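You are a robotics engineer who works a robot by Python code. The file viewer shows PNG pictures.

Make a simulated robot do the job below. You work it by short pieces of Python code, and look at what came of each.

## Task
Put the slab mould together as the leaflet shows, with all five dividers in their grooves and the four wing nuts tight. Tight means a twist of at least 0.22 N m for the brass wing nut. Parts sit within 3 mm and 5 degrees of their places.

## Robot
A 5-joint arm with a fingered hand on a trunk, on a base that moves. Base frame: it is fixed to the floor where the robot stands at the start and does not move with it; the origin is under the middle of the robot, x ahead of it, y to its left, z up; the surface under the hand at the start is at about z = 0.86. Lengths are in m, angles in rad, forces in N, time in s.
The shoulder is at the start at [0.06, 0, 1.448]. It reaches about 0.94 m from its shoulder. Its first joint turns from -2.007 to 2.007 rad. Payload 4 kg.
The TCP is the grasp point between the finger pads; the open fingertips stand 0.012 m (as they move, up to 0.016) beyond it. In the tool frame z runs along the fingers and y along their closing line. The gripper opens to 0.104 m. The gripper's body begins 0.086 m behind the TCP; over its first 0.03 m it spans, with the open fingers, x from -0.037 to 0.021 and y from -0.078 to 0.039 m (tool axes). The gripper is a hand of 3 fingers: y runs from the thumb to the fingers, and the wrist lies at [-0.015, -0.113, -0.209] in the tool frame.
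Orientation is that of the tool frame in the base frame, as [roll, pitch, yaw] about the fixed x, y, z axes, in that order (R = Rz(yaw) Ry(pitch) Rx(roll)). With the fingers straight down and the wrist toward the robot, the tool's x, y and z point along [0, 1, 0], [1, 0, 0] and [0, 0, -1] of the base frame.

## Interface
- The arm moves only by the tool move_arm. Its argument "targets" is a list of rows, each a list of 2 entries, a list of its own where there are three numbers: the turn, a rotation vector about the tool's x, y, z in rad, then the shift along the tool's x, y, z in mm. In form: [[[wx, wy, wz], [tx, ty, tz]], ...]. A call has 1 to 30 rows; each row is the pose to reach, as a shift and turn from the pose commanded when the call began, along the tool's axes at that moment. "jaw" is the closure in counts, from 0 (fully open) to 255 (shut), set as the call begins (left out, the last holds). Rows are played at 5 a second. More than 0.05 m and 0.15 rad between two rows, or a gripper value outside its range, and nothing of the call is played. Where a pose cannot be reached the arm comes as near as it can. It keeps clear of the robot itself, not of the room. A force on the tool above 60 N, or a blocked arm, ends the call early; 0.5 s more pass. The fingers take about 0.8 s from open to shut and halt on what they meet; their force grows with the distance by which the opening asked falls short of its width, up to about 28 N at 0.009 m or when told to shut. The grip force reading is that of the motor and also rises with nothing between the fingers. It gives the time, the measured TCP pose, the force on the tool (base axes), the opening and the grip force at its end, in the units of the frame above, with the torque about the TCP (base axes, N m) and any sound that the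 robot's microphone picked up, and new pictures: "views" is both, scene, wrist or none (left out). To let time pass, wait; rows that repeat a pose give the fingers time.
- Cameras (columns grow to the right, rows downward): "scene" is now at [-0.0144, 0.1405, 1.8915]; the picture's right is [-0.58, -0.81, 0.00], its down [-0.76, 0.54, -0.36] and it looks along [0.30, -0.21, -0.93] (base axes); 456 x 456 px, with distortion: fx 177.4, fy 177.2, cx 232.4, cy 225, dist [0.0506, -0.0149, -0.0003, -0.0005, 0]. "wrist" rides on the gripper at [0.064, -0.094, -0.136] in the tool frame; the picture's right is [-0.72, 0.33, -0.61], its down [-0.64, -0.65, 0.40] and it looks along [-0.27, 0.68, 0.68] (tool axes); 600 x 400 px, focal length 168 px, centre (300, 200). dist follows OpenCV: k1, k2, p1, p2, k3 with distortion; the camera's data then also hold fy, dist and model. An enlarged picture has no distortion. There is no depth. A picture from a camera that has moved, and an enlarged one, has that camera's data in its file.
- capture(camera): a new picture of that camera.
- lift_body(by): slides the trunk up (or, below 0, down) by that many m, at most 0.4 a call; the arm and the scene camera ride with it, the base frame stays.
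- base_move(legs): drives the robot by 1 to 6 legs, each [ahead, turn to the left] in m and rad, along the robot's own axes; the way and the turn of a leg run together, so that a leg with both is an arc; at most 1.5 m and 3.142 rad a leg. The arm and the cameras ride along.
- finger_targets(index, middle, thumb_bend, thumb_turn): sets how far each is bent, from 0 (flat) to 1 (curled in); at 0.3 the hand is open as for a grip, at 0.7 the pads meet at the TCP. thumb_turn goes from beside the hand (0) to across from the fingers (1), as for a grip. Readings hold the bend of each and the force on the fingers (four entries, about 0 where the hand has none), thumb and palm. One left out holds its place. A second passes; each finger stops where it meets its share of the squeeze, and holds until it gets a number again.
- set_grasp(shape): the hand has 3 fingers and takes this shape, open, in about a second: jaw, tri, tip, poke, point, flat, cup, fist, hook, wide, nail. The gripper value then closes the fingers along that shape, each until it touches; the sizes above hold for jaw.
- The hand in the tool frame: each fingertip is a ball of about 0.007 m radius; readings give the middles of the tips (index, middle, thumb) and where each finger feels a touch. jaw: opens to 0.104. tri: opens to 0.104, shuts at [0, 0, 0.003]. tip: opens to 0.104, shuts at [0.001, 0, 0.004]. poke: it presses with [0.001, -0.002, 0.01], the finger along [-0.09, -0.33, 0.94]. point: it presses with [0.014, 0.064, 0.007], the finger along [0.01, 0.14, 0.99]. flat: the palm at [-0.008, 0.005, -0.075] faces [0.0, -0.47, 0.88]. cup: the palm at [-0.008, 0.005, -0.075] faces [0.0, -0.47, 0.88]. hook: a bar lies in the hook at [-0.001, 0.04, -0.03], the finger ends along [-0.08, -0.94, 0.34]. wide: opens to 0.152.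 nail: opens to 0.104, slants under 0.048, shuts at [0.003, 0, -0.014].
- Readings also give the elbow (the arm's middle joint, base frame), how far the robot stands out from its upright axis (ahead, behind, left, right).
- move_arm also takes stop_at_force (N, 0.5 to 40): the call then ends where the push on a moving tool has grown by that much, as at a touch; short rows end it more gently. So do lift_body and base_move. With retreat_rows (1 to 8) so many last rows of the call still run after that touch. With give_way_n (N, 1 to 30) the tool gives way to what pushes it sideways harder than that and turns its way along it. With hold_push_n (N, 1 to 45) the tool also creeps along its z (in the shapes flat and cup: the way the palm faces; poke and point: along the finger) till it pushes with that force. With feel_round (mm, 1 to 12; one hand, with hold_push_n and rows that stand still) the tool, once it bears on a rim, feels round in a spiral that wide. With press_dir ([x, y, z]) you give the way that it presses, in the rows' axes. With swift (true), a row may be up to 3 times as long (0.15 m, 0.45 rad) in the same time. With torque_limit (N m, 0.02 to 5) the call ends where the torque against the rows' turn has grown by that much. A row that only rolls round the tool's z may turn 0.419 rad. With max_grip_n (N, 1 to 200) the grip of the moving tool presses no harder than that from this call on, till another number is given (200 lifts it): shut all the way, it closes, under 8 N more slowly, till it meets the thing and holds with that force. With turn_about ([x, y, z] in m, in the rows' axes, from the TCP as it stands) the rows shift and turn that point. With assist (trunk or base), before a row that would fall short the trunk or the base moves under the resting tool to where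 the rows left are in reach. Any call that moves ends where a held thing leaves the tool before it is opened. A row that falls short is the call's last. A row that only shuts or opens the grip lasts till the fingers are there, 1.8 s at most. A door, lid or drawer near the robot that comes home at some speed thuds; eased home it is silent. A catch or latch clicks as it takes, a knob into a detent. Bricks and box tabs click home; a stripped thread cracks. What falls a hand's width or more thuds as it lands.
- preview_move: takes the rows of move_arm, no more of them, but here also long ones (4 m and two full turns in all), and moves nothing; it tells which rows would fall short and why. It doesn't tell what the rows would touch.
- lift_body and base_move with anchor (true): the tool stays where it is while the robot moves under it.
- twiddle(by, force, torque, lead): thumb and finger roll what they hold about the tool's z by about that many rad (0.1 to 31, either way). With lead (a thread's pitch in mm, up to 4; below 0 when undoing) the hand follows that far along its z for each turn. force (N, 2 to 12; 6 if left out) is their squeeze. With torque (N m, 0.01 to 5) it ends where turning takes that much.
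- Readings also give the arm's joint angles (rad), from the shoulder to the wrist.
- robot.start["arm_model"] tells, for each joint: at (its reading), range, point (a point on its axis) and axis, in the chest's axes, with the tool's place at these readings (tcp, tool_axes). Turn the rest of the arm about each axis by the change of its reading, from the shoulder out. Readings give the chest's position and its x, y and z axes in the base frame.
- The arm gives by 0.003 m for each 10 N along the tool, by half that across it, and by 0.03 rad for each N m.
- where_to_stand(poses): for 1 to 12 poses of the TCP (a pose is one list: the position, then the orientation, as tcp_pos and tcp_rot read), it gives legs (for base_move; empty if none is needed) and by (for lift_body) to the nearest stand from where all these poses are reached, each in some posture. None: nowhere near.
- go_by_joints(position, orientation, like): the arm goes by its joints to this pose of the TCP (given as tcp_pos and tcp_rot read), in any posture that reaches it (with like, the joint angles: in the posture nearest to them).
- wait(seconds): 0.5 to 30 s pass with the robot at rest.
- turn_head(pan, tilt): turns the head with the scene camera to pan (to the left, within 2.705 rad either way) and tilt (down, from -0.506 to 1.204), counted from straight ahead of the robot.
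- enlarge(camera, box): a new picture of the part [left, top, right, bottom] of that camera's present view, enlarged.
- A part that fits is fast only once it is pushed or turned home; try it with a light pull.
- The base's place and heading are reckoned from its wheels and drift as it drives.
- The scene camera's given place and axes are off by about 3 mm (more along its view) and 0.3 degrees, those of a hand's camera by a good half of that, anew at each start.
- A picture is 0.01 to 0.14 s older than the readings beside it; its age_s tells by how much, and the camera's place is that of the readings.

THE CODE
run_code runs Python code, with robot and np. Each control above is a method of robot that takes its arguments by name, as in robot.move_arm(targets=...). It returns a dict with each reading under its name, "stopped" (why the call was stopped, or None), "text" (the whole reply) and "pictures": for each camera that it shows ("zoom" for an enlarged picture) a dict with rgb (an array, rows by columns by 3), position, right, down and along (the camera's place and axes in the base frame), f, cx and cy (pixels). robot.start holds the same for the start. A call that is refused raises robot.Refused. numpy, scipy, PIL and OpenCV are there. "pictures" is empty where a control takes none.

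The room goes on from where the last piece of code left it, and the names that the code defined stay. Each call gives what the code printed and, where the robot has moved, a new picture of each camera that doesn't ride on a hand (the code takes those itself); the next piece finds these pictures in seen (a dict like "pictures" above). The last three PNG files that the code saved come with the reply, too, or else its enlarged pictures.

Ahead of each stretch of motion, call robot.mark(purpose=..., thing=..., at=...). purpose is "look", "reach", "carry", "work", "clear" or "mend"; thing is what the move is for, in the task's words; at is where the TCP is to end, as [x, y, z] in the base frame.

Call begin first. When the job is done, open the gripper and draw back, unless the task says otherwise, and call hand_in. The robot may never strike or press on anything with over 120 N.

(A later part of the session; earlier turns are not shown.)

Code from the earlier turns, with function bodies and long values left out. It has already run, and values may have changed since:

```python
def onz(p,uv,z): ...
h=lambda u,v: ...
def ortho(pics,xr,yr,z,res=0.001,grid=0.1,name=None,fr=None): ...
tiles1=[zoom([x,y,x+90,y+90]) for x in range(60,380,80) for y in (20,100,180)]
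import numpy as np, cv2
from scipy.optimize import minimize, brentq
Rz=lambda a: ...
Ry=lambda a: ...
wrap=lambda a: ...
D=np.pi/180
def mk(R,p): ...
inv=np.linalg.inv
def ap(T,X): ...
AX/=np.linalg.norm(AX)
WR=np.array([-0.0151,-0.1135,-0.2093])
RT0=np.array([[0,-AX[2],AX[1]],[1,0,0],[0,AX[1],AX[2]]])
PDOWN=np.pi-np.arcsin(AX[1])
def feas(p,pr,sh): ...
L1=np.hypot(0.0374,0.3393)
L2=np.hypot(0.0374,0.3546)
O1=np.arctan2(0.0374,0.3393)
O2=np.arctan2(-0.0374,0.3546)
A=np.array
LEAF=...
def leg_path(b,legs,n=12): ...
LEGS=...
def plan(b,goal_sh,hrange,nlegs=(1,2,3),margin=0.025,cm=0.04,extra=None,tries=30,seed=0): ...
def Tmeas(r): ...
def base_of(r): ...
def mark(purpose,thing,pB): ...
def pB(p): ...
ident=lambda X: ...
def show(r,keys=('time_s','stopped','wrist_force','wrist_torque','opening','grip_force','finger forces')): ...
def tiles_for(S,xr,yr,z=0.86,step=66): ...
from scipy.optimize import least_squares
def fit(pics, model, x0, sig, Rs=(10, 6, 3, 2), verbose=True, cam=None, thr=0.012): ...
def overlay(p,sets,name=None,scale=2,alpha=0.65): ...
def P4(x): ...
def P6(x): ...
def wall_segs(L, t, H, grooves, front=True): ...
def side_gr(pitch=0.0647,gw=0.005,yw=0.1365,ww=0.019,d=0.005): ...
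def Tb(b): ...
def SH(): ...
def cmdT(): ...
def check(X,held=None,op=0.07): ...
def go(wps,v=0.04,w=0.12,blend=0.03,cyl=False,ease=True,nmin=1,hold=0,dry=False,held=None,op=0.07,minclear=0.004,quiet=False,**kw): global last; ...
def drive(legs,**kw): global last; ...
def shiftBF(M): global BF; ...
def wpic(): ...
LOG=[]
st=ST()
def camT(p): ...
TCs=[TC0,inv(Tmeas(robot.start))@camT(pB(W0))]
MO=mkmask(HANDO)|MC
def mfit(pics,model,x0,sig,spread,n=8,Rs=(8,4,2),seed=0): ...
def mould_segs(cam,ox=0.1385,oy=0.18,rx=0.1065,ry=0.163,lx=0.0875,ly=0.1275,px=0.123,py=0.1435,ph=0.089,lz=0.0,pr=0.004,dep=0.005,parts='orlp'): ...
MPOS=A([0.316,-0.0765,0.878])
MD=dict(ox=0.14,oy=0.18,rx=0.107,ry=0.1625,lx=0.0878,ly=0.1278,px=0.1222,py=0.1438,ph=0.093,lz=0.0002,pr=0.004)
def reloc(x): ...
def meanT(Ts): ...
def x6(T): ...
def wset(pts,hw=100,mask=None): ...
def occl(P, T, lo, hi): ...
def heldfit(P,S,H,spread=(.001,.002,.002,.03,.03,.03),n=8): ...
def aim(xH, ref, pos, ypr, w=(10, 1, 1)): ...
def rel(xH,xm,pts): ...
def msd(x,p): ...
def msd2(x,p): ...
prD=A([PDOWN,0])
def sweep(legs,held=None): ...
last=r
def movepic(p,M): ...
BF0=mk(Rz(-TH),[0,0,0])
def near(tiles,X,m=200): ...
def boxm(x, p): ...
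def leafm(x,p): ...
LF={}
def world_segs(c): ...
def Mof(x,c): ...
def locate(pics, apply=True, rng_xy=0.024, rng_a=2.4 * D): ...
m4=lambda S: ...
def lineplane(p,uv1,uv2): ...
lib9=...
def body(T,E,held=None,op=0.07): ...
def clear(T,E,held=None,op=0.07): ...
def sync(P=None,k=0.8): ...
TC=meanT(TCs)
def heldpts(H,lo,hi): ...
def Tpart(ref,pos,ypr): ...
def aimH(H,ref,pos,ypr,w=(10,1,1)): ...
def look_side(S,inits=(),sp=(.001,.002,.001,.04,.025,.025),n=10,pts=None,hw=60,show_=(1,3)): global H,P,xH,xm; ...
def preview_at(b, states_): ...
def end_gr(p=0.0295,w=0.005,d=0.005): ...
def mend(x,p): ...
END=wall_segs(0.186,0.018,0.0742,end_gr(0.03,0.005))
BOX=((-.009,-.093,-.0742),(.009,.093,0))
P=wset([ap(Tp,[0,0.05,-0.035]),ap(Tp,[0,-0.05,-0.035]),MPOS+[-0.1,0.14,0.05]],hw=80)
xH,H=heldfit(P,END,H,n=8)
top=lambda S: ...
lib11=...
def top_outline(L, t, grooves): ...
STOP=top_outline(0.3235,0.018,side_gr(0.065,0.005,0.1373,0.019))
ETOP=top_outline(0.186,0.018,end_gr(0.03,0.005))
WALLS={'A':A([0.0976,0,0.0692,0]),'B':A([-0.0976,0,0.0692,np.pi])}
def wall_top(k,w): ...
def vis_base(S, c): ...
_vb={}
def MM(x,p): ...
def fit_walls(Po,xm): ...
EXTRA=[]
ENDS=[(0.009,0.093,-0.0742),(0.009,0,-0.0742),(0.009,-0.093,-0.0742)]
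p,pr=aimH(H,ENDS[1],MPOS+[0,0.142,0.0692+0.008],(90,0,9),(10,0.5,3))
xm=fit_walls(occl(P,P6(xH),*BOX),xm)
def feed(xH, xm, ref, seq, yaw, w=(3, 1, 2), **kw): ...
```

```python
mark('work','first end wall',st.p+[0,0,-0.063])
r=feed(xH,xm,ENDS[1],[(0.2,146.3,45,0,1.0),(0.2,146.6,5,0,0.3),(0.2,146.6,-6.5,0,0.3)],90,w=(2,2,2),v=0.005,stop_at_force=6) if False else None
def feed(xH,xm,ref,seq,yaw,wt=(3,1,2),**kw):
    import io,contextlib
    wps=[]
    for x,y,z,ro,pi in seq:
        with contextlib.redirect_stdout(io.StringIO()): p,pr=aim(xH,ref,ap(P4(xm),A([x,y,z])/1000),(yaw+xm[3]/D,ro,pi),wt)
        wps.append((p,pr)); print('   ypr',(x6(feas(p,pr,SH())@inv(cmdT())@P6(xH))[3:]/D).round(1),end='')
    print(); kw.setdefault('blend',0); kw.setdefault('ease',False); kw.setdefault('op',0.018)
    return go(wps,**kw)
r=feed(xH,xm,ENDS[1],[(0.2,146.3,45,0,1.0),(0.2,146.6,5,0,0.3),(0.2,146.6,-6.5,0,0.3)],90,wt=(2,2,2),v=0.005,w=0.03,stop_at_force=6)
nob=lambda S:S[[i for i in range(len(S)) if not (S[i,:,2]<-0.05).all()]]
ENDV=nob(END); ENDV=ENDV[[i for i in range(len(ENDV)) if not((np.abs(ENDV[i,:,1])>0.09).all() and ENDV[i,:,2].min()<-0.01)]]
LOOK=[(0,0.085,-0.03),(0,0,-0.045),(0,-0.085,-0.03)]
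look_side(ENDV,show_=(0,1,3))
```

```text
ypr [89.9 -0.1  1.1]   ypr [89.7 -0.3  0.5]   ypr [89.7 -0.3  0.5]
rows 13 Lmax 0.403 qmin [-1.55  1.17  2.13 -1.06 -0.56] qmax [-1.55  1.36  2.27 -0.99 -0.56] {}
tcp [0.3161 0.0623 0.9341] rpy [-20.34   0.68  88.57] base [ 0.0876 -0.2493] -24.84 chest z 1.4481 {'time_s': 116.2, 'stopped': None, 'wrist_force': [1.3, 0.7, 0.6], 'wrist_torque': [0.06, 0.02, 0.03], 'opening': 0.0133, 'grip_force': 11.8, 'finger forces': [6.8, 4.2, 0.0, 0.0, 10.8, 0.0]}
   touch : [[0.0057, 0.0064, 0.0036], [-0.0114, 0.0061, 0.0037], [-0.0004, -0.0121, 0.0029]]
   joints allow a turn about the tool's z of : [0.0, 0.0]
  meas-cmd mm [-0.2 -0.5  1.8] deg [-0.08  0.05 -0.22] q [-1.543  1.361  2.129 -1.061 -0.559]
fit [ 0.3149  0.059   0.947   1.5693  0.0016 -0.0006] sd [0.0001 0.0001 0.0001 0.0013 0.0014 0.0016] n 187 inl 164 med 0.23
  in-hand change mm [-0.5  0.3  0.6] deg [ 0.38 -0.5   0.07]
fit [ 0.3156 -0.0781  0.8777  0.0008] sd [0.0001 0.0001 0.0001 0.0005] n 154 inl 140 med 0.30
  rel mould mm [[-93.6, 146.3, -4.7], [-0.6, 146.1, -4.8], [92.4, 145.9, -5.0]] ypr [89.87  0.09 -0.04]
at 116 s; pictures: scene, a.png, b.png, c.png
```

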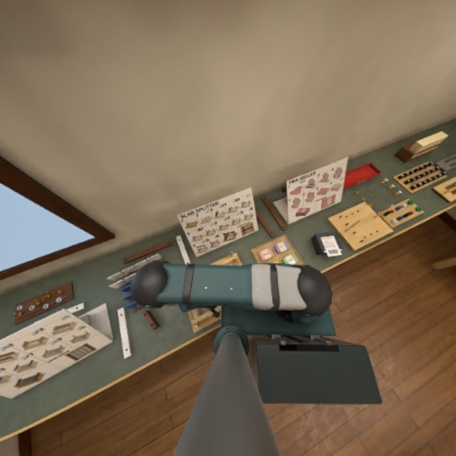

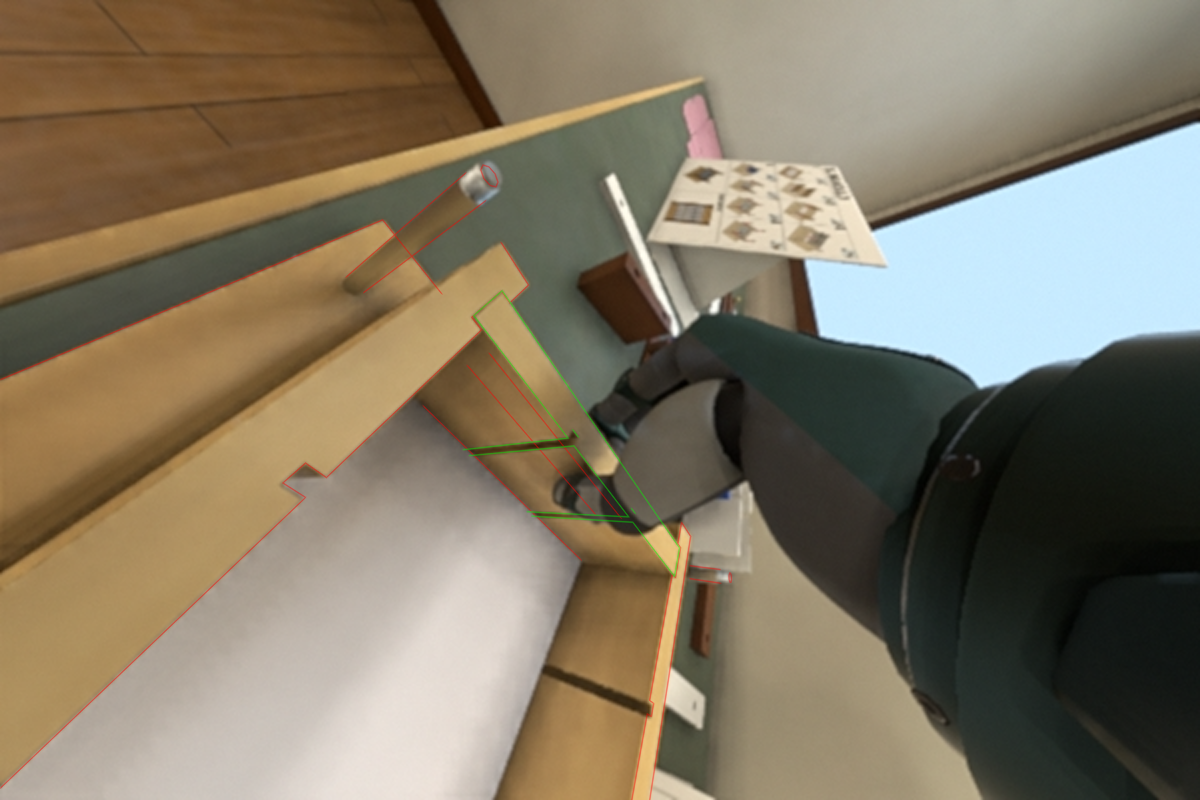

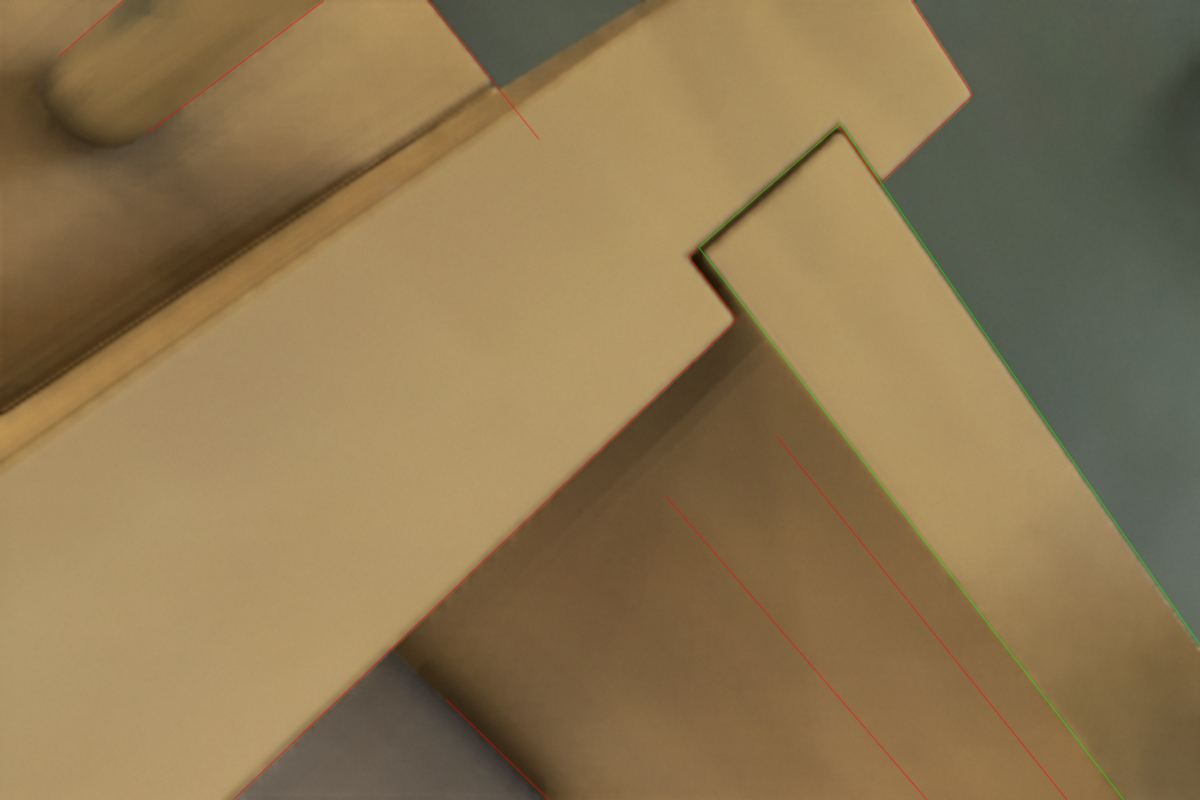

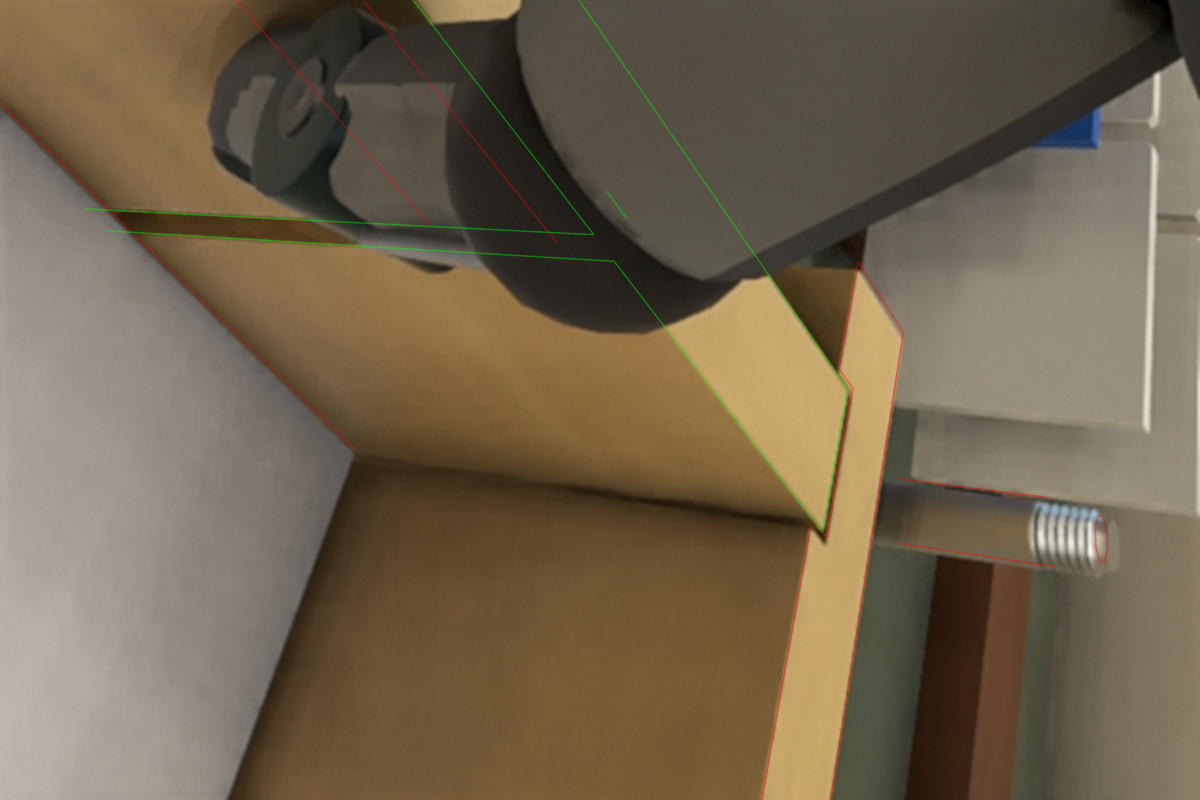

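```python
sync(P); reloc(xm); xm=np.r_[MPOS[:2],xm[2],0]
WALLS['L']=A([-0.0003,0.1373,0.0692,np.pi/2]); MD['ph']=0.0948
mark('clear','first end wall',st.p+[0,0.03,0.24])
r=go([(st.p,None)],jaw=165,quiet=True)
sh=SH(); a=st.base[2]+1.45; pC=np.r_[sh[:2]+0.43*A([np.cos(a),np.sin(a)]),1.17]
r=go([(st.p+[-0.01,0,0.05],None),(pC,prD)],v=0.045,blend=0.02,op=0.036)
LEGS.append((0.2,0.25,-1.72,-1.62))
legs=plan(st.base,(0.15,-1.20),(-25*D,10*D),nlegs=(2,3),tries=25)
assert sweep(legs)>0.02
mark('reach','second end wall',[0.737,-1.047,0.91])
r=drive(legs)
S5=pB(r['pictures']['scene']); tiles5=tiles_for(S5,(0.2,0.8),(-1.5,0.1)); 
ortho([S5]+tiles5,(0.15,0.9),(-1.6,-0.4),0.86,name='a.png',fr=ident);
```

```text
sync mm [-0.9 -0.3  1.4] [array([316.1,  62.3, 934.1]), array([314.7,  62.7, 933.3])]
rows 9 Lmax 0.389 qmin [-1.56  0.54  2.18 -1.06 -0.56] qmax [-1.41  1.31  2.4  -0.44  0.  ] {}
tcp [0.3702 0.0912 1.1663] rpy [-0.29 -0.26 56.23] base [ 0.0879 -0.2474] -24.89 chest z 1.4481 {'time_s': 120.3, 'stopped': None, 'wrist_force': [0.4, 0.4, -0.2], 'wrist_torque': [-0.03, 0.01, -0.01], 'opening': 0.037, 'grip_force': 0.1, 'finger forces': [0.0, 0.0, 0.1, 0.0, 0.0, 0.1]}
   joints allow a turn about the tool's z of : [0.0, 0.0]
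  meas-cmd mm [ 0.5 -1.1 -3.7] deg [ 0.06 -0.38  0.06] q [-1.41   0.553  2.396 -0.459 -0.007]
legs [[-0.232, -0.985], [0.412, -0.719], [0.85, 1.743]] end [ 0.095 -1.177] hd -22.7 clear 0.025 col 0.037 cost 10.8
sweep {'mould leaflet': 0.339, 'splitter leaflet': 0.217, 'mailer leaflet': 0.232, 'wall': 0.298, 'frame': 0.396} hand ends [ 0.362 -0.826  1.17 ]
tcp [ 0.3338 -0.8165  1.1671] rpy [-0.23 -0.09 58.63] base [ 0.0652 -1.1665] -22.37 chest z 1.447 {'time_s': 130.1, 'stopped': None, 'wrist_force': [-0.6, 0.6, 0.0], 'wrist_torque': [-0.02, -0.03, 0.01], 'opening': 0.037, 'grip_force': 0.1, 'finger forces': [0.0, 0.1, 0.0, 0.1, 0.1, 0.0]}
   cut short : leg 3
at 130 s; pictures: scene, a.png
```

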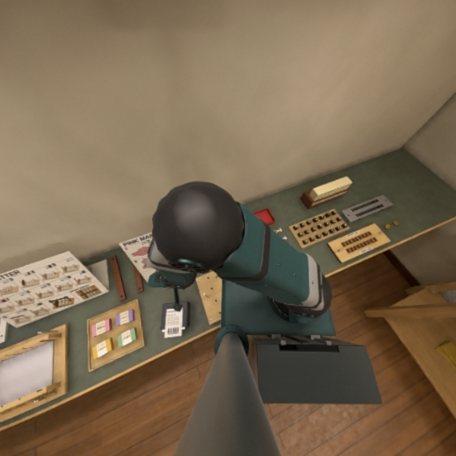

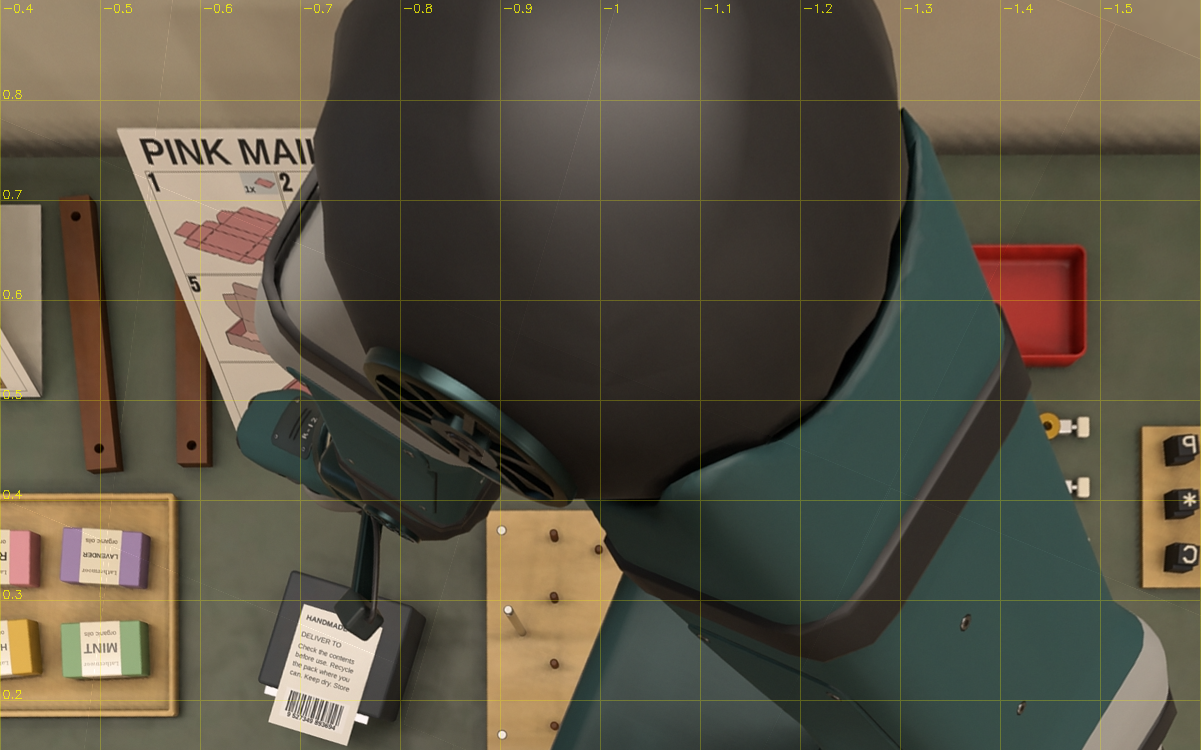

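```python
lib12 = r'''
def drive(legs,**kw):
    global last
    want=leg_path(st.base,legs,1)[-1]
    r=robot.base_move(legs=A(legs).round(4).tolist(),**kw); last=r; LOG.append(r['text']); nb=base_of(r)
    st.p=ap(Tb(nb)@inv(Tb(st.base)),st.p); st.base=nb
    print('  odometry minus plan mm',((nb-want)[:2]*1000).round(1),'deg %.2f'%(wrap(nb[2]-want[2])/D))
    if not r['stopped']: shiftBF(Tb(want)@inv(Tb(nb)))
    show(r,('time_s','stopped','wrist_force','opening','grip_force')); return r
def scene(): return pB(robot.capture(camera='scene')['pictures']['scene'])
'''
open('lib12.py','w').write(lib12); exec(lib12)
shiftBF(Tb([0.095,-1.177,-22.7*D])@inv(Tb(st.base)))
S5=scene(); tiles5=tiles_for(S5,(0.2,0.8),(-0.9,0.1)); M=locate(tiles5); print(st.base,st.base[2]/D)
T5=[movepic(t,M) for t in tiles5]
T1s=[movepic(t,BF0) for t in tiles1]
x0=[0.497,-0.865,0,0.51,0.8635]; c=[0.57,-0.865,0.99]
xl=mfit(near(T1s,c,330),leafm,x0,[.01,.01,.03,.1,.002],[.003,.003,.01,.03,0],n=8)
W=wpic(); W['mask']=MO
xl2=mfit(near(T5,c,330)+[W],leafm,xl,[.01,.01,.03,.1,.002],[.003,.003,.01,.01,0],n=6)
overlay(W,[leafm(xl,0),leafm(xl2,0)],'a.png');
```

```text
fit [ 0.0028 -0.0038  0.0001] sd [0.0003 0.0001 0.0003] n 554 inl 376 med 0.56
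  seen offset mm [ 2.8 -3.8] deg 0.01
[ 0.0922 -1.1732 -0.3963] -22.70597760411879
scores [49, 49, 49, 49, 48, 48, 48, 48]
fit [ 0.4921 -0.8596 -0.0073  0.5472  0.8672] sd [0.0012 0.0016 0.0032 0.0053 0.0016] n 81 inl 69 med 0.34
scores [43, 43, 42, 40, 36, 36]
fit [ 0.4876 -0.8612 -0.0054  0.5266  0.8704] sd [0.0005 0.0005 0.003  0.0031 0.0008] n 65 inl 49 med 0.14
at 130 s; pictures: a.png
```

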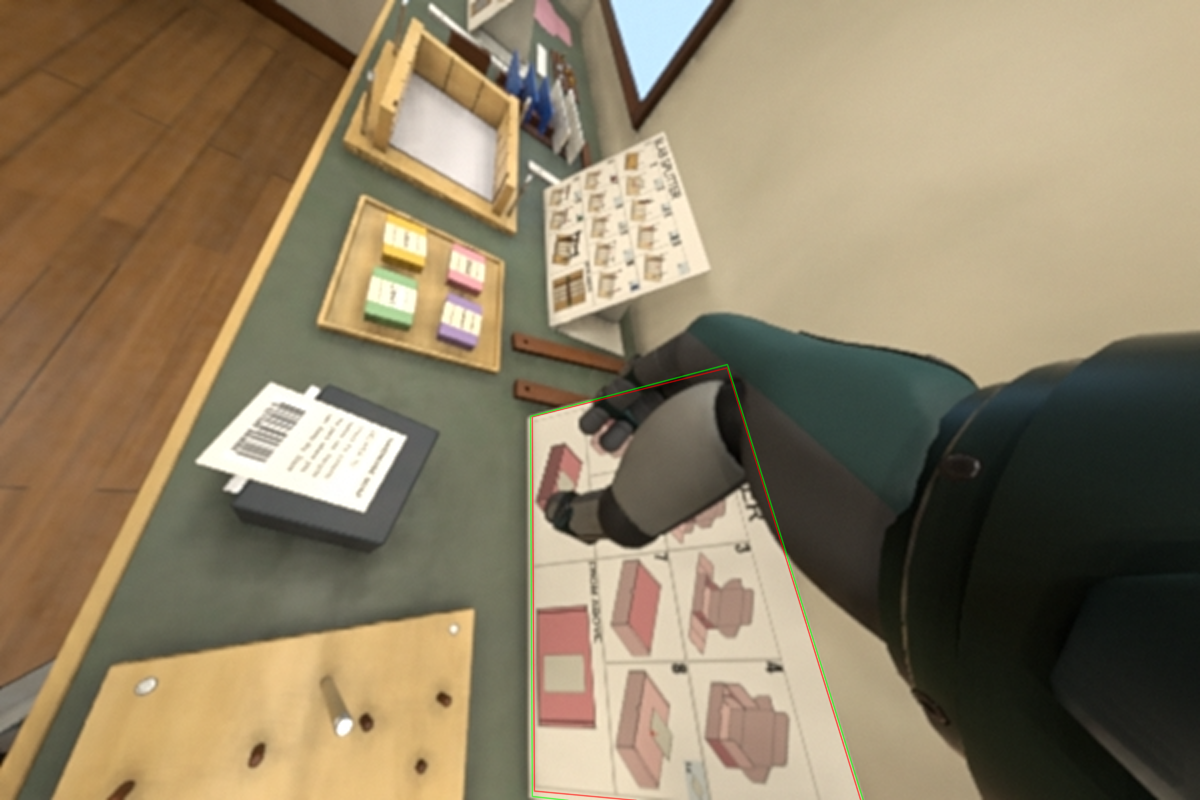

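```python
LF['mailer leaflet']=(xl+xl2)/2; x=LF['mailer leaflet']; T=mk(Rz(x[2])@Ry(x[3]),[x[0],x[1],x[4]]); LEAF['mailer leaflet']=(ap(T,[0,-.21,0]),T[:3,1]*0.42,T[:3,2]*0.297)
lib13 = r'''
def pr_T(T,sh=None):
    sh=SH() if sh is None else sh
    w=ap(T,WR)-sh; yaw=np.arctan2(w[1],w[0]); a=Rz(yaw).T@T[:3,:3]@AX; p=np.arctan2(a[0],a[2])%(2*np.pi)
    M=Ry(p).T@Rz(yaw).T@T[:3,:3]@RT0.T
    return np.array([p,np.arctan2(M[1,0],M[0,0])]),yaw
def arm(T,sh,hd):
    W=ap(T,WR); pr,yaw=pr_T(T,sh); e=np.array([np.cos(yaw),np.sin(yaw),0]); d=W-sh; r=d@e; L=np.hypot(r,d[2])
    if L>L1+L2: return None,None,L
    b=np.arctan2(r,d[2]); a1=b-np.arccos((L1*L1+L*L-L2*L2)/(2*L1*L)); a2=b+np.arccos((L2*L2+L*L-L1*L1)/(2*L2*L))
    q2=a1-O1; q4=a2-O2-q2; E=sh+e*L1*np.sin(a1)+np.array([0,0,L1*np.cos(a1)])
    return np.array([wrap(hd-yaw),q2,q4,pr[0]-q2-q4,pr[1]]),E,L
def resync(r):
    T=Tmeas(r); st.p=T[:3,3].copy(); st.pr=pr_T(T)[0]
def sync(P=None,k=0.8):
    Ts=[Tmeas(last)]+([camT(P[0])@inv(TC)] if P else []); T=meanT(Ts); d=T[:3,3]-st.p
    st.p=st.p+k*d; pr=pr_T(T)[0]; st.pr=st.pr+0.4*(pr-st.pr)*(np.abs(pr-st.pr)<0.05); print('  sync mm',(d*1000).round(1))
def roll_for(p,pitch,heading,r0):
    def f(r):
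        R=feas(A(p,float),[pitch,r],SH())[:3,:3]; return wrap(np.arctan2(R[1,0],R[0,0])-np.pi/2-heading)
    return A([pitch,brentq(f,r0-0.8,r0+0.8)])
def aimH(H,ref,pos,ypr,w=(10,1,1),sh=None):
    sh=SH() if sh is None else sh; T=Tpart(ref,pos,ypr)@inv(H)
    def rr(z):
        T=feas(z[:3],z[3:],sh)@H; return np.r_[(ap(T,ref)-pos)*1e4,wrap(x6(T)[3:]-A(ypr)*D)/D*A(w)]
    z=least_squares(rr,np.r_[T[:3,3],pr_T(T,sh)[0]]).x; T=feas(z[:3],z[3:],sh)@H
    print('aim',z[:3].round(4),z[3:].round(3),'part ypr',(x6(T)[3:]/D).round(2)); return z[:3],z[3:]
'''
open('lib13.py','w').write(lib13); exec(lib13)
exec(lib9.replace('(W,0.055)','(W,0.045)').replace('FRX=0.755; FRZ=1.015','FRX=0.768; FRZ=1.0'))
sync()
pG=A([0.737,-1.047,0.908]); prT=roll_for(pG,np.pi+3*D,178*D,-2.9); print(prT); check([np.r_[pG,prT]],op=0.036)
pH=A([0.72,-1.15,0.985]); prH=roll_for(pH,np.pi+2*D,170*D,-2.8); print(prH)
wps=[(A([0.56,-1.10,1.20]),A([2.85,-1.7])),(A([0.70,-1.16,1.13]),prH),(pH,prH)]
r=go(wps,cyl=True,v=0.045,w=0.14,op=0.036)
P=wset([[0.737,-1.12,0.92],[0.737,-1.0,0.92]],hw=80,mask=MO); sync(P); TCs.append(inv(Tmeas(r))@camT(P[0]))
overlay(P[0],[ap(P4([0.737,-1.047,0.934,-0.04]),ETOP),leafm(LF['mailer leaflet'],0),A([[[0.774,-1.25,0.86],[0.774,-0.9,0.86]]])],'a.png');
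```

```text
sync mm [ 2.8 -2.2 -2.9]
[ 3.194 -2.816]
rows 1 Lmax 0.664 qmin [-0.69  1.61  0.84  0.74 -2.82] qmax [-0.69  1.61  0.84  0.74 -2.82] {'mailer leaflet': 0.023, 'wall': 0.007}
[ 3.1765 -2.8429]
rows 33 Lmax 0.597 qmin [-1.39  0.46  1.3  -0.43 -2.84] qmax [-0.51  1.29  2.39  0.66 -0.04] {'mailer leaflet': 0.033, 'wall': 0.025}
tcp [ 0.7225 -1.1493  0.9861] rpy [  0.7   35.04 170.44] base [ 0.0923 -1.1732] -22.69 chest z 1.447 {'time_s': 138.2, 'stopped': None, 'wrist_force': [-0.1, -0.1, 0.3], 'wrist_torque': [-0.01, -0.01, 0.03], 'opening': 0.037, 'grip_force': 0.2, 'finger forces': [0.0, 0.0, 0.1, 0.1, 0.0, 0.1]}
   joints allow a turn about the tool's z of : [0.0, 0.0]
  meas-cmd mm [2.5 0.7 1.1] deg [0.02 0.04 0.04] q [-0.522  1.295  1.297  0.585 -2.843]
  sync mm [1.1 1.3 0.2]
at 138 s; pictures: scene, a.png
```

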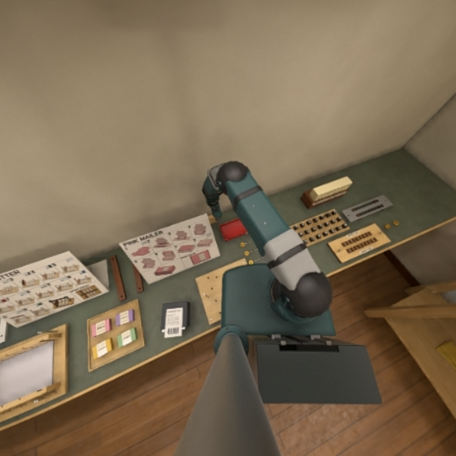

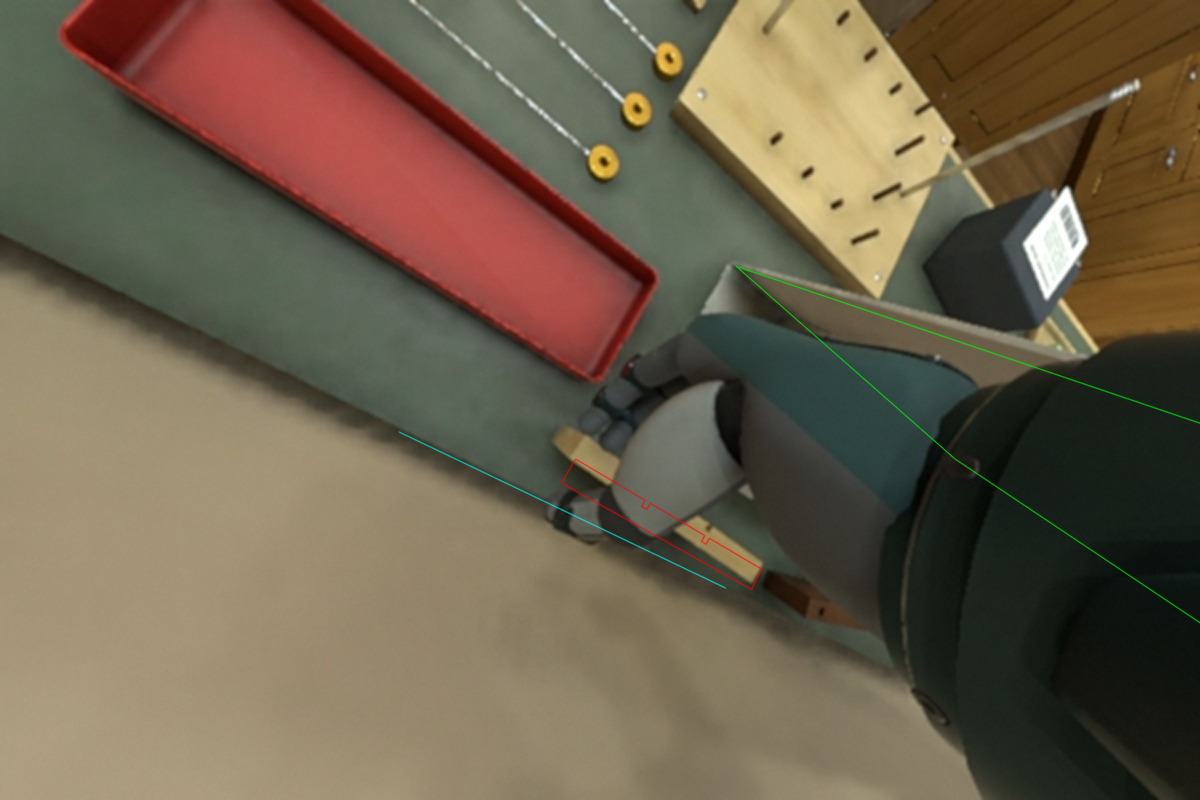

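```python
a=onz(P[0],h(558,438),0.9342); b=onz(P[0],h(758,578),0.9342); print(a,b)
c=(a+b)/2; yaw=np.arctan2(-(b-a)[0],(b-a)[1])
xE2=mfit(P,m4(ETOP),[c[0],c[1],0.9342,yaw],[.01,.01,.001,.05],[.002,.002,0,.02],n=10)
overlay(P[1],[ap(P4(xE2),ETOP)],'a.png'); overlay(P[2],[ap(P4(xE2),ETOP)],'b.png')
print(onz(P[0],h(400,432),0.86),onz(P[0],h(100,281),0.86))
pG=A([xE2[0],xE2[1],0.906]); prT=roll_for(pG,np.pi+5*D,np.pi+xE2[3],-2.9); print(prT); check([np.r_[pG,prT]],op=0.036)
```

```text
[ 0.7177 -1.1573  0.9342] [ 0.7393 -0.9536  0.9342]
scores [61, 51, 51, 51, 51, 51, 51, 39, 37, 11]
fit [ 0.7261 -1.0506  0.9355 -0.1026] sd [0.0001 0.0002 0.0003 0.0011] n 72 inl 70 med 0.16
[ 0.7737 -1.2494  0.86  ] [ 0.7697 -1.4362  0.86  ]
[ 3.2289 -2.7445]
rows 1 Lmax 0.664 qmin [-0.69  1.62  0.84  0.77 -2.74] qmax [-0.69  1.62  0.84  0.77 -2.74] {'mailer leaflet': 0.02, 'wall': 0.017}
at 138 s; pictures: a.png, b.png
```

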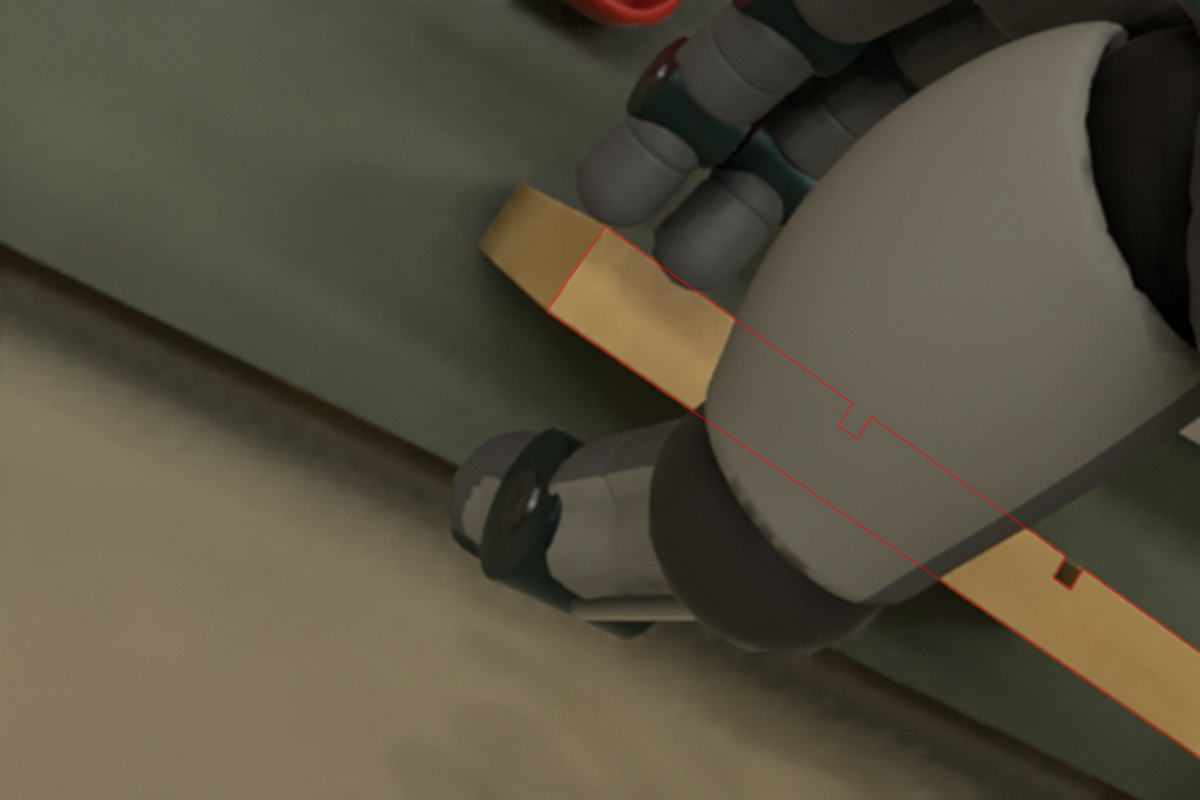

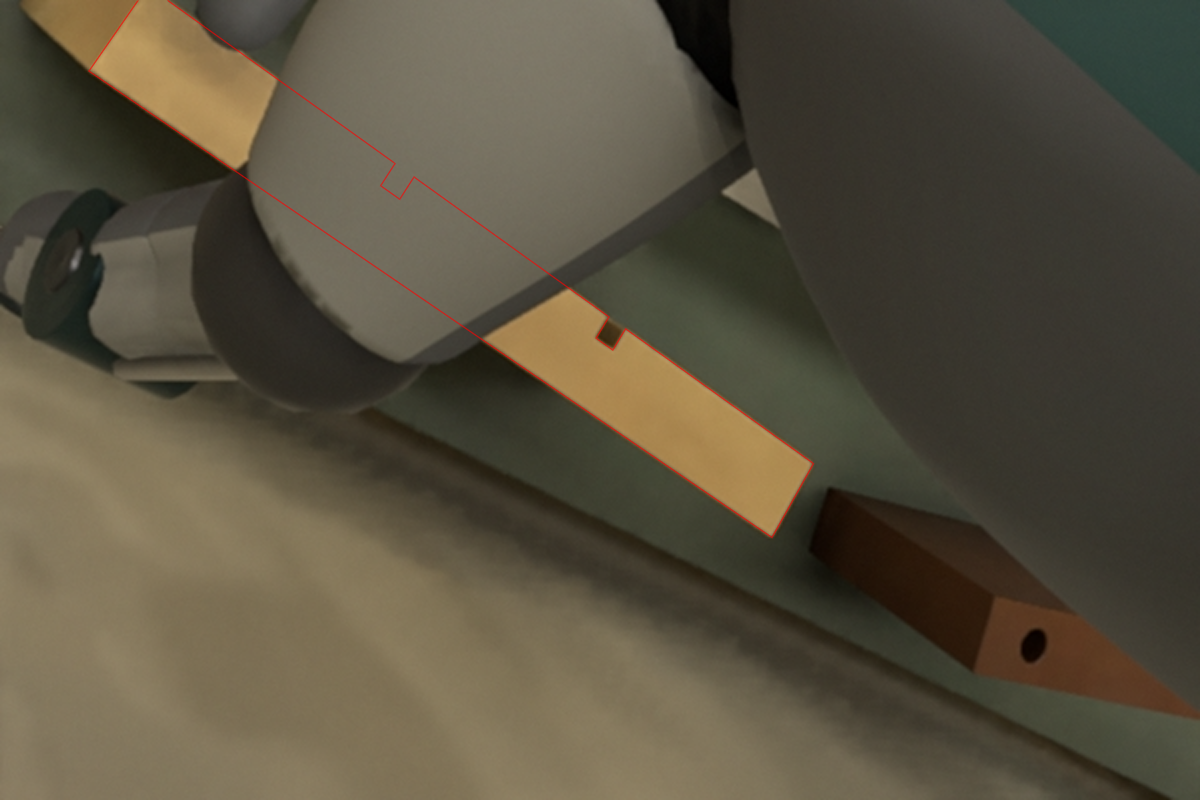

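```python
pG=A([xE2[0]-0.001,xE2[1],0.9148]); prT=roll_for(pG,np.pi+7*D,np.pi+xE2[3],-2.8)
p1=pG+[-0.0045,-0.045,0.035]; pr1=roll_for(p1,np.pi+6*D,np.pi+xE2[3],-2.8)
r=go([(p1,pr1),(pG,prT)],v=0.02,blend=0.01,op=0.037,stop_at_force=5); assert not r['stopped']
r=go([(st.p,None)],jaw=255,max_grip_n=12,quiet=True); show(r); print(r['fingertips'])
P=wset([xE2[:3]+[0,-0.06,-0.01],xE2[:3]+[0,0.06,-0.01]],hw=70)
overlay(P[0],[ap(P4(xE2),ETOP)],'a.png');
```

```text
rows 8 Lmax 0.666 qmin [-0.69  1.31  0.82  0.6  -2.84] qmax [-0.53  1.61  1.28  0.83 -2.74] {'mailer leaflet': 0.022, 'wall': 0.01}
tcp [ 0.7252 -1.0495  0.9149] rpy [  3.07  30.88 175.85] base [ 0.0925 -1.1731] -22.69 chest z 1.447 {'time_s': 143.5, 'stopped': None, 'wrist_force': [-0.8, 0.9, 0.3], 'wrist_torque': [0.01, -0.01, 0.01], 'opening': 0.037, 'grip_force': 0.0, 'finger forces': [0.0, 0.0, 0.0, 0.0, 0.1, 0.0]}
   joints allow a turn about the tool's z of : [0.0, 0.0]
  meas-cmd mm [0.1 1.  0.1] deg [ 0.04 -0.38  0.18] q [-0.689  1.609  0.826  0.822 -2.747]
tcp [ 0.7252 -1.0498  0.9149] rpy [  3.07  30.88 175.85] base [ 0.0925 -1.1733] -22.69 chest z 1.4469 {'time_s': 145.0, 'stopped': None, 'wrist_force': [-0.6, 0.7, -0.4], 'wrist_torque': [0.0, 0.0, -0.02], 'opening': 0.0211, 'grip_force': 11.9, 'finger forces': [5.2, 2.6, 0.1, 0.0, 7.4, 0.0]}
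   mean force : [-0.11, 0.05, 0.07]
   touch : [[0.0061, 0.0087, 0.004], [-0.0105, 0.0091, 0.0052], [0.0009, -0.0107, -0.0001]]
   joints allow a turn about the tool's z of : [0.0, 0.0]
[[0.0054, 0.0131, 0.0027], [-0.0111, 0.0134, 0.0029], [0.0001, -0.0169, 0.0017]]
at 145 s; pictures: scene, a.png
```

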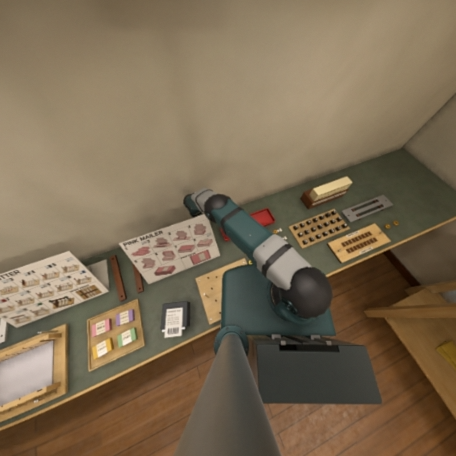

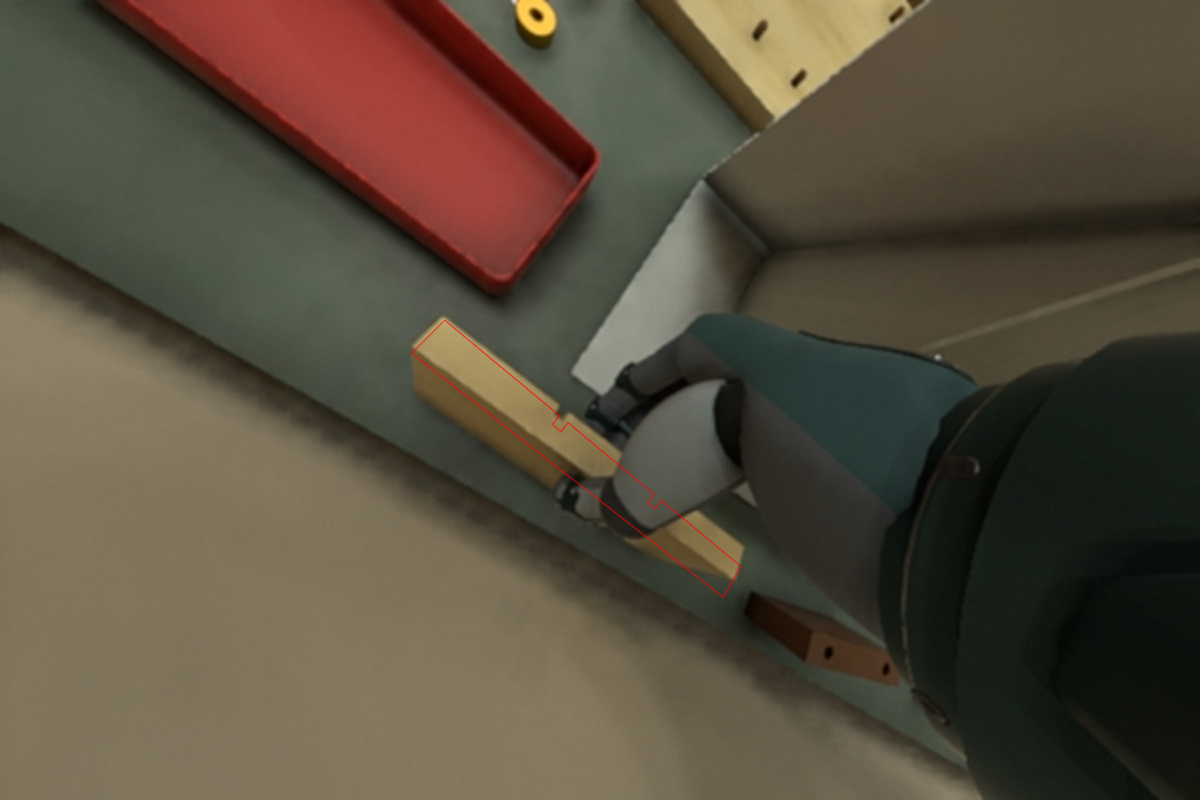

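```python
mark('carry','second end wall',[0.316,-0.2138,0.93])
ENDB=wall_segs(0.186,0.018,0.0742,end_gr(0.03,0.005),front=False)   # seen from the smooth side; part x toward the grooves
H=inv(cmdT())@mk(Rz(np.pi+xE2[3]+0.04)@Ry(0.15),xE2[:3]+[-0.004,0,0]); held=heldpts(H,*BOX)
pr2=A([np.pi+3*D,st.pr[1]-0.08])
r=go([(st.p+[-0.002,-0.003,0.035],None),(A([0.712,-1.135,1.0]),pr2),(A([0.70,-1.15,1.09]),pr2)],v=0.03,blend=0.012,op=0.018,held=held)
Tp=cmdT()@H; P=wset([ap(Tp,[0,0.05,-0.03]),ap(Tp,[0,-0.05,-0.03])],hw=70)
xH,H=heldfit(P,ENDB,H@mk(Ry(0.08),[0,0,0]),spread=(.002,.002,.002,.06,.05,.1),n=30); overlay(P[0],[ap(P6(xH),ENDB)],'a.png'); print(H,r['fingertips'])
```

```text
rows 10 Lmax 0.661 qmin [-0.69  1.    0.87  0.6  -2.82] qmax [-0.53  1.57  1.54  0.82 -2.74] {'mailer leaflet': 0.014, 'wall': 0.01}
tcp [ 0.7009 -1.1514  1.0889] rpy [  0.97  34.41 169.67] base [ 0.0921 -1.173 ] -22.69 chest z 1.4482 {'time_s': 147.5, 'stopped': None, 'wrist_force': [0.2, 0.7, -2.1], 'wrist_torque': [-0.01, 0.03, -0.02], 'opening': 0.0167, 'grip_force': 12.4, 'finger forces': [5.7, 3.4, 0.1, 0.0, 8.4, 0.0]}
   touch : [[0.0058, 0.0092, 0.0049], [-0.011, 0.0088, 0.0042], [0.0009, -0.0102, 0.0016]]
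   joints allow a turn about the tool's z of : [0.0, 0.0]
  meas-cmd mm [ 0.9 -1.4 -1.1] deg [ 0.09 -0.28 -0.05] q [-0.524  1.004  1.541  0.642 -2.824]
scores [191, 191, 137, 134, 77, 47, 32, 32, 31, 30, 29, 28, 27, 27, 26, 26, 24, 24, 24, 24, 24, 24, 23, 23, 23, 22, 21, 16, 15, 13]
fit [ 0.693  -1.1498  1.1059  3.0002 -0.0259  0.4422] sd [0.     0.0001 0.0001 0.0009 0.0021 0.0008] n 221 inl 217 med 0.16
  in-hand change mm [ 2.5  0.4 -2.4] deg [0.03 8.21 0.99]  part yaw,roll,pitch [171.9   -1.48  25.34]
[[ 0.0371  0.9975  0.0594  0.0016]
 [ 0.987  -0.0273 -0.1585 -0.0049]
 [-0.1565  0.0645 -0.9856 -0.0178]
 [ 0.      0.      0.      1.    ]] [[0.0061, 0.0128, 0.0042], [-0.0115, 0.0135, 0.0042], [0.0001, -0.0169, 0.0017]]
at 148 s; pictures: scene, a.png
```

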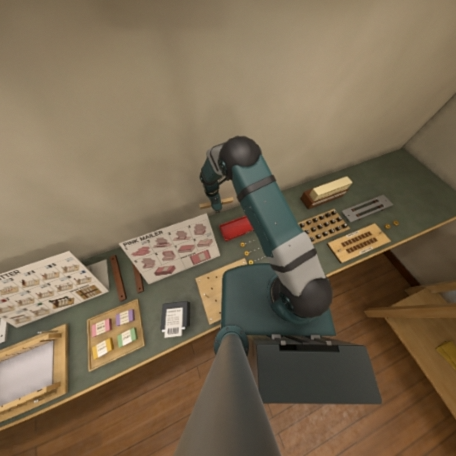

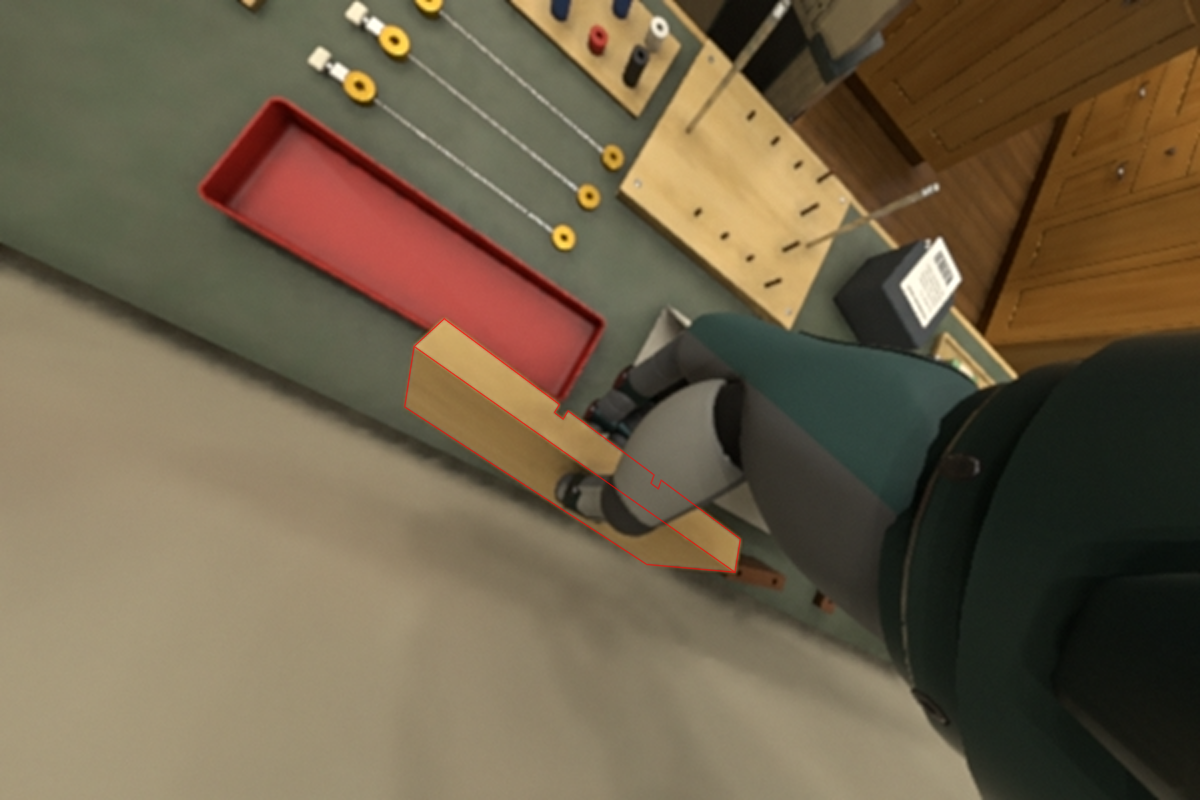

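```python
held=heldpts(H,*BOX); sync(P)
sh=SH(); a=st.base[2]+0.35; pC=np.r_[sh[:2]+0.43*A([np.cos(a),np.sin(a)]),1.21]
prC=A([PDOWN+15*D,-0.45])
r=go([(A([0.68,-1.16,1.2]),st.pr),(A([0.60,-1.19,1.215]),A([3.05,-2.0])),(pC,prC)],cyl=True,v=0.045,w=0.14,op=0.018,held=held)
legs=plan(st.base,(-0.012,-0.843),(35*D,75*D),nlegs=(2,3),tries=20,margin=0.02)
assert sweep(legs,held)>0.02
r=drive(legs)
S=scene(); tl=tiles_for(S,(0.2,0.75),(-1.1,0.6)); M=locate(tl); print(st.base,st.base[2]/D,SH())
Tp=cmdT()@H; P=wset([ap(Tp,[0,0.05,-0.03]),ap(Tp,[0,-0.05,-0.03])],hw=70)
xH,H=heldfit(P,ENDB,H,spread=(.002,.002,.002,.04,.04,.06),n=16); overlay(P[0],[ap(P6(xH),ENDB),MM(np.r_[MPOS,0],P[0])],'a.png'); print(H)
```

```text
sync mm [-0.  -0.5 -1.3]
rows 23 Lmax 0.544 qmin [-0.52  0.44  1.57  0.1  -2.82] qmax [-0.35  0.96  2.21  0.75 -0.45] {'mailer leaflet': 0.047, 'wall': 0.029}
tcp [ 0.5777 -1.2151  1.2111] rpy [-9.82 16.82 18.99] base [ 0.0918 -1.1729] -22.69 chest z 1.4482 {'time_s': 152.6, 'stopped': None, 'wrist_force': [0.8, -0.4, -0.6], 'wrist_torque': [-0.01, -0.03, 0.05], 'opening': 0.0173, 'grip_force': 12.5, 'finger forces': [6.8, 2.7, 0.0, 0.1, 9.2, 0.0]}
   touch : [[0.0059, 0.0076, 0.0034], [-0.0118, 0.0079, 0.0034], [0.0003, -0.0106, 0.0004]]
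   joints allow a turn about the tool's z of : [0.0, 0.0]
  meas-cmd mm [0.6 1.2 1.1] deg [-0.03  0.03  0.14] q [-0.356  0.44   2.213  0.106 -0.45 ]
legs [[-0.421, 0.735], [0.398, 0.819]] end [-0.036 -0.898] hd 66.4 clear 0.020 col 0.039 cost 6.0
sweep {'mould leaflet': 0.903, 'splitter leaflet': 0.478, 'mailer leaflet': 0.11, 'wall': 0.124, 'frame': 0.962} hand ends [ 0.015 -0.414  1.21 ]
  odometry minus plan mm [-1.5 -1.5] deg 0.43
tcp [ 0.0148 -0.4128  1.2117] rpy [ -9.88  16.87 108.21] base [-0.0361 -0.898 ] 66.36 chest z 1.4477 {'time_s': 157.6, 'stopped': None, 'wrist_force': [-0.2, 0.3, -2.0], 'opening': 0.0166, 'grip_force': 11.8}
   touch : [[0.0057, 0.0078, 0.0042], [-0.0104, 0.0078, 0.0051], [0.0007, -0.0099, 0.0014]]
fit [-0.0044 -0.0019  0.0103] sd [0.0001 0.0002 0.0002] n 443 inl 248 med 0.79
  seen offset mm [-4.4 -1.9] deg 0.59
[-0.0316 -0.8961  1.1479] 65.7688490539899 [-0.007  -0.8414  1.4477]
scores [181, 181, 177, 160, 157, 155, 146, 101, 50, 36, 31, 21, 20, 19, 19, 14]
fit [ 0.0197 -0.4112  1.2299  1.909  -0.1573  0.1737] sd [0.0001 0.0001 0.0002 0.0009 0.0019 0.0008] n 209 inl 203 med 0.13
  in-hand change mm [ 0.5 -1.7 -0.5] deg [ 3.92  1.89 -1.52]  part yaw,roll,pitch [109.38  -9.01   9.95]
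[[ 0.0097  0.9999 -0.0082 -0.0001]
 [ 0.9922 -0.0106 -0.1245 -0.0043]
 [-0.1246 -0.0069 -0.9922 -0.0174]
 [ 0.      0.      0.      1.    ]]
at 158 s; pictures: scene, a.png
```

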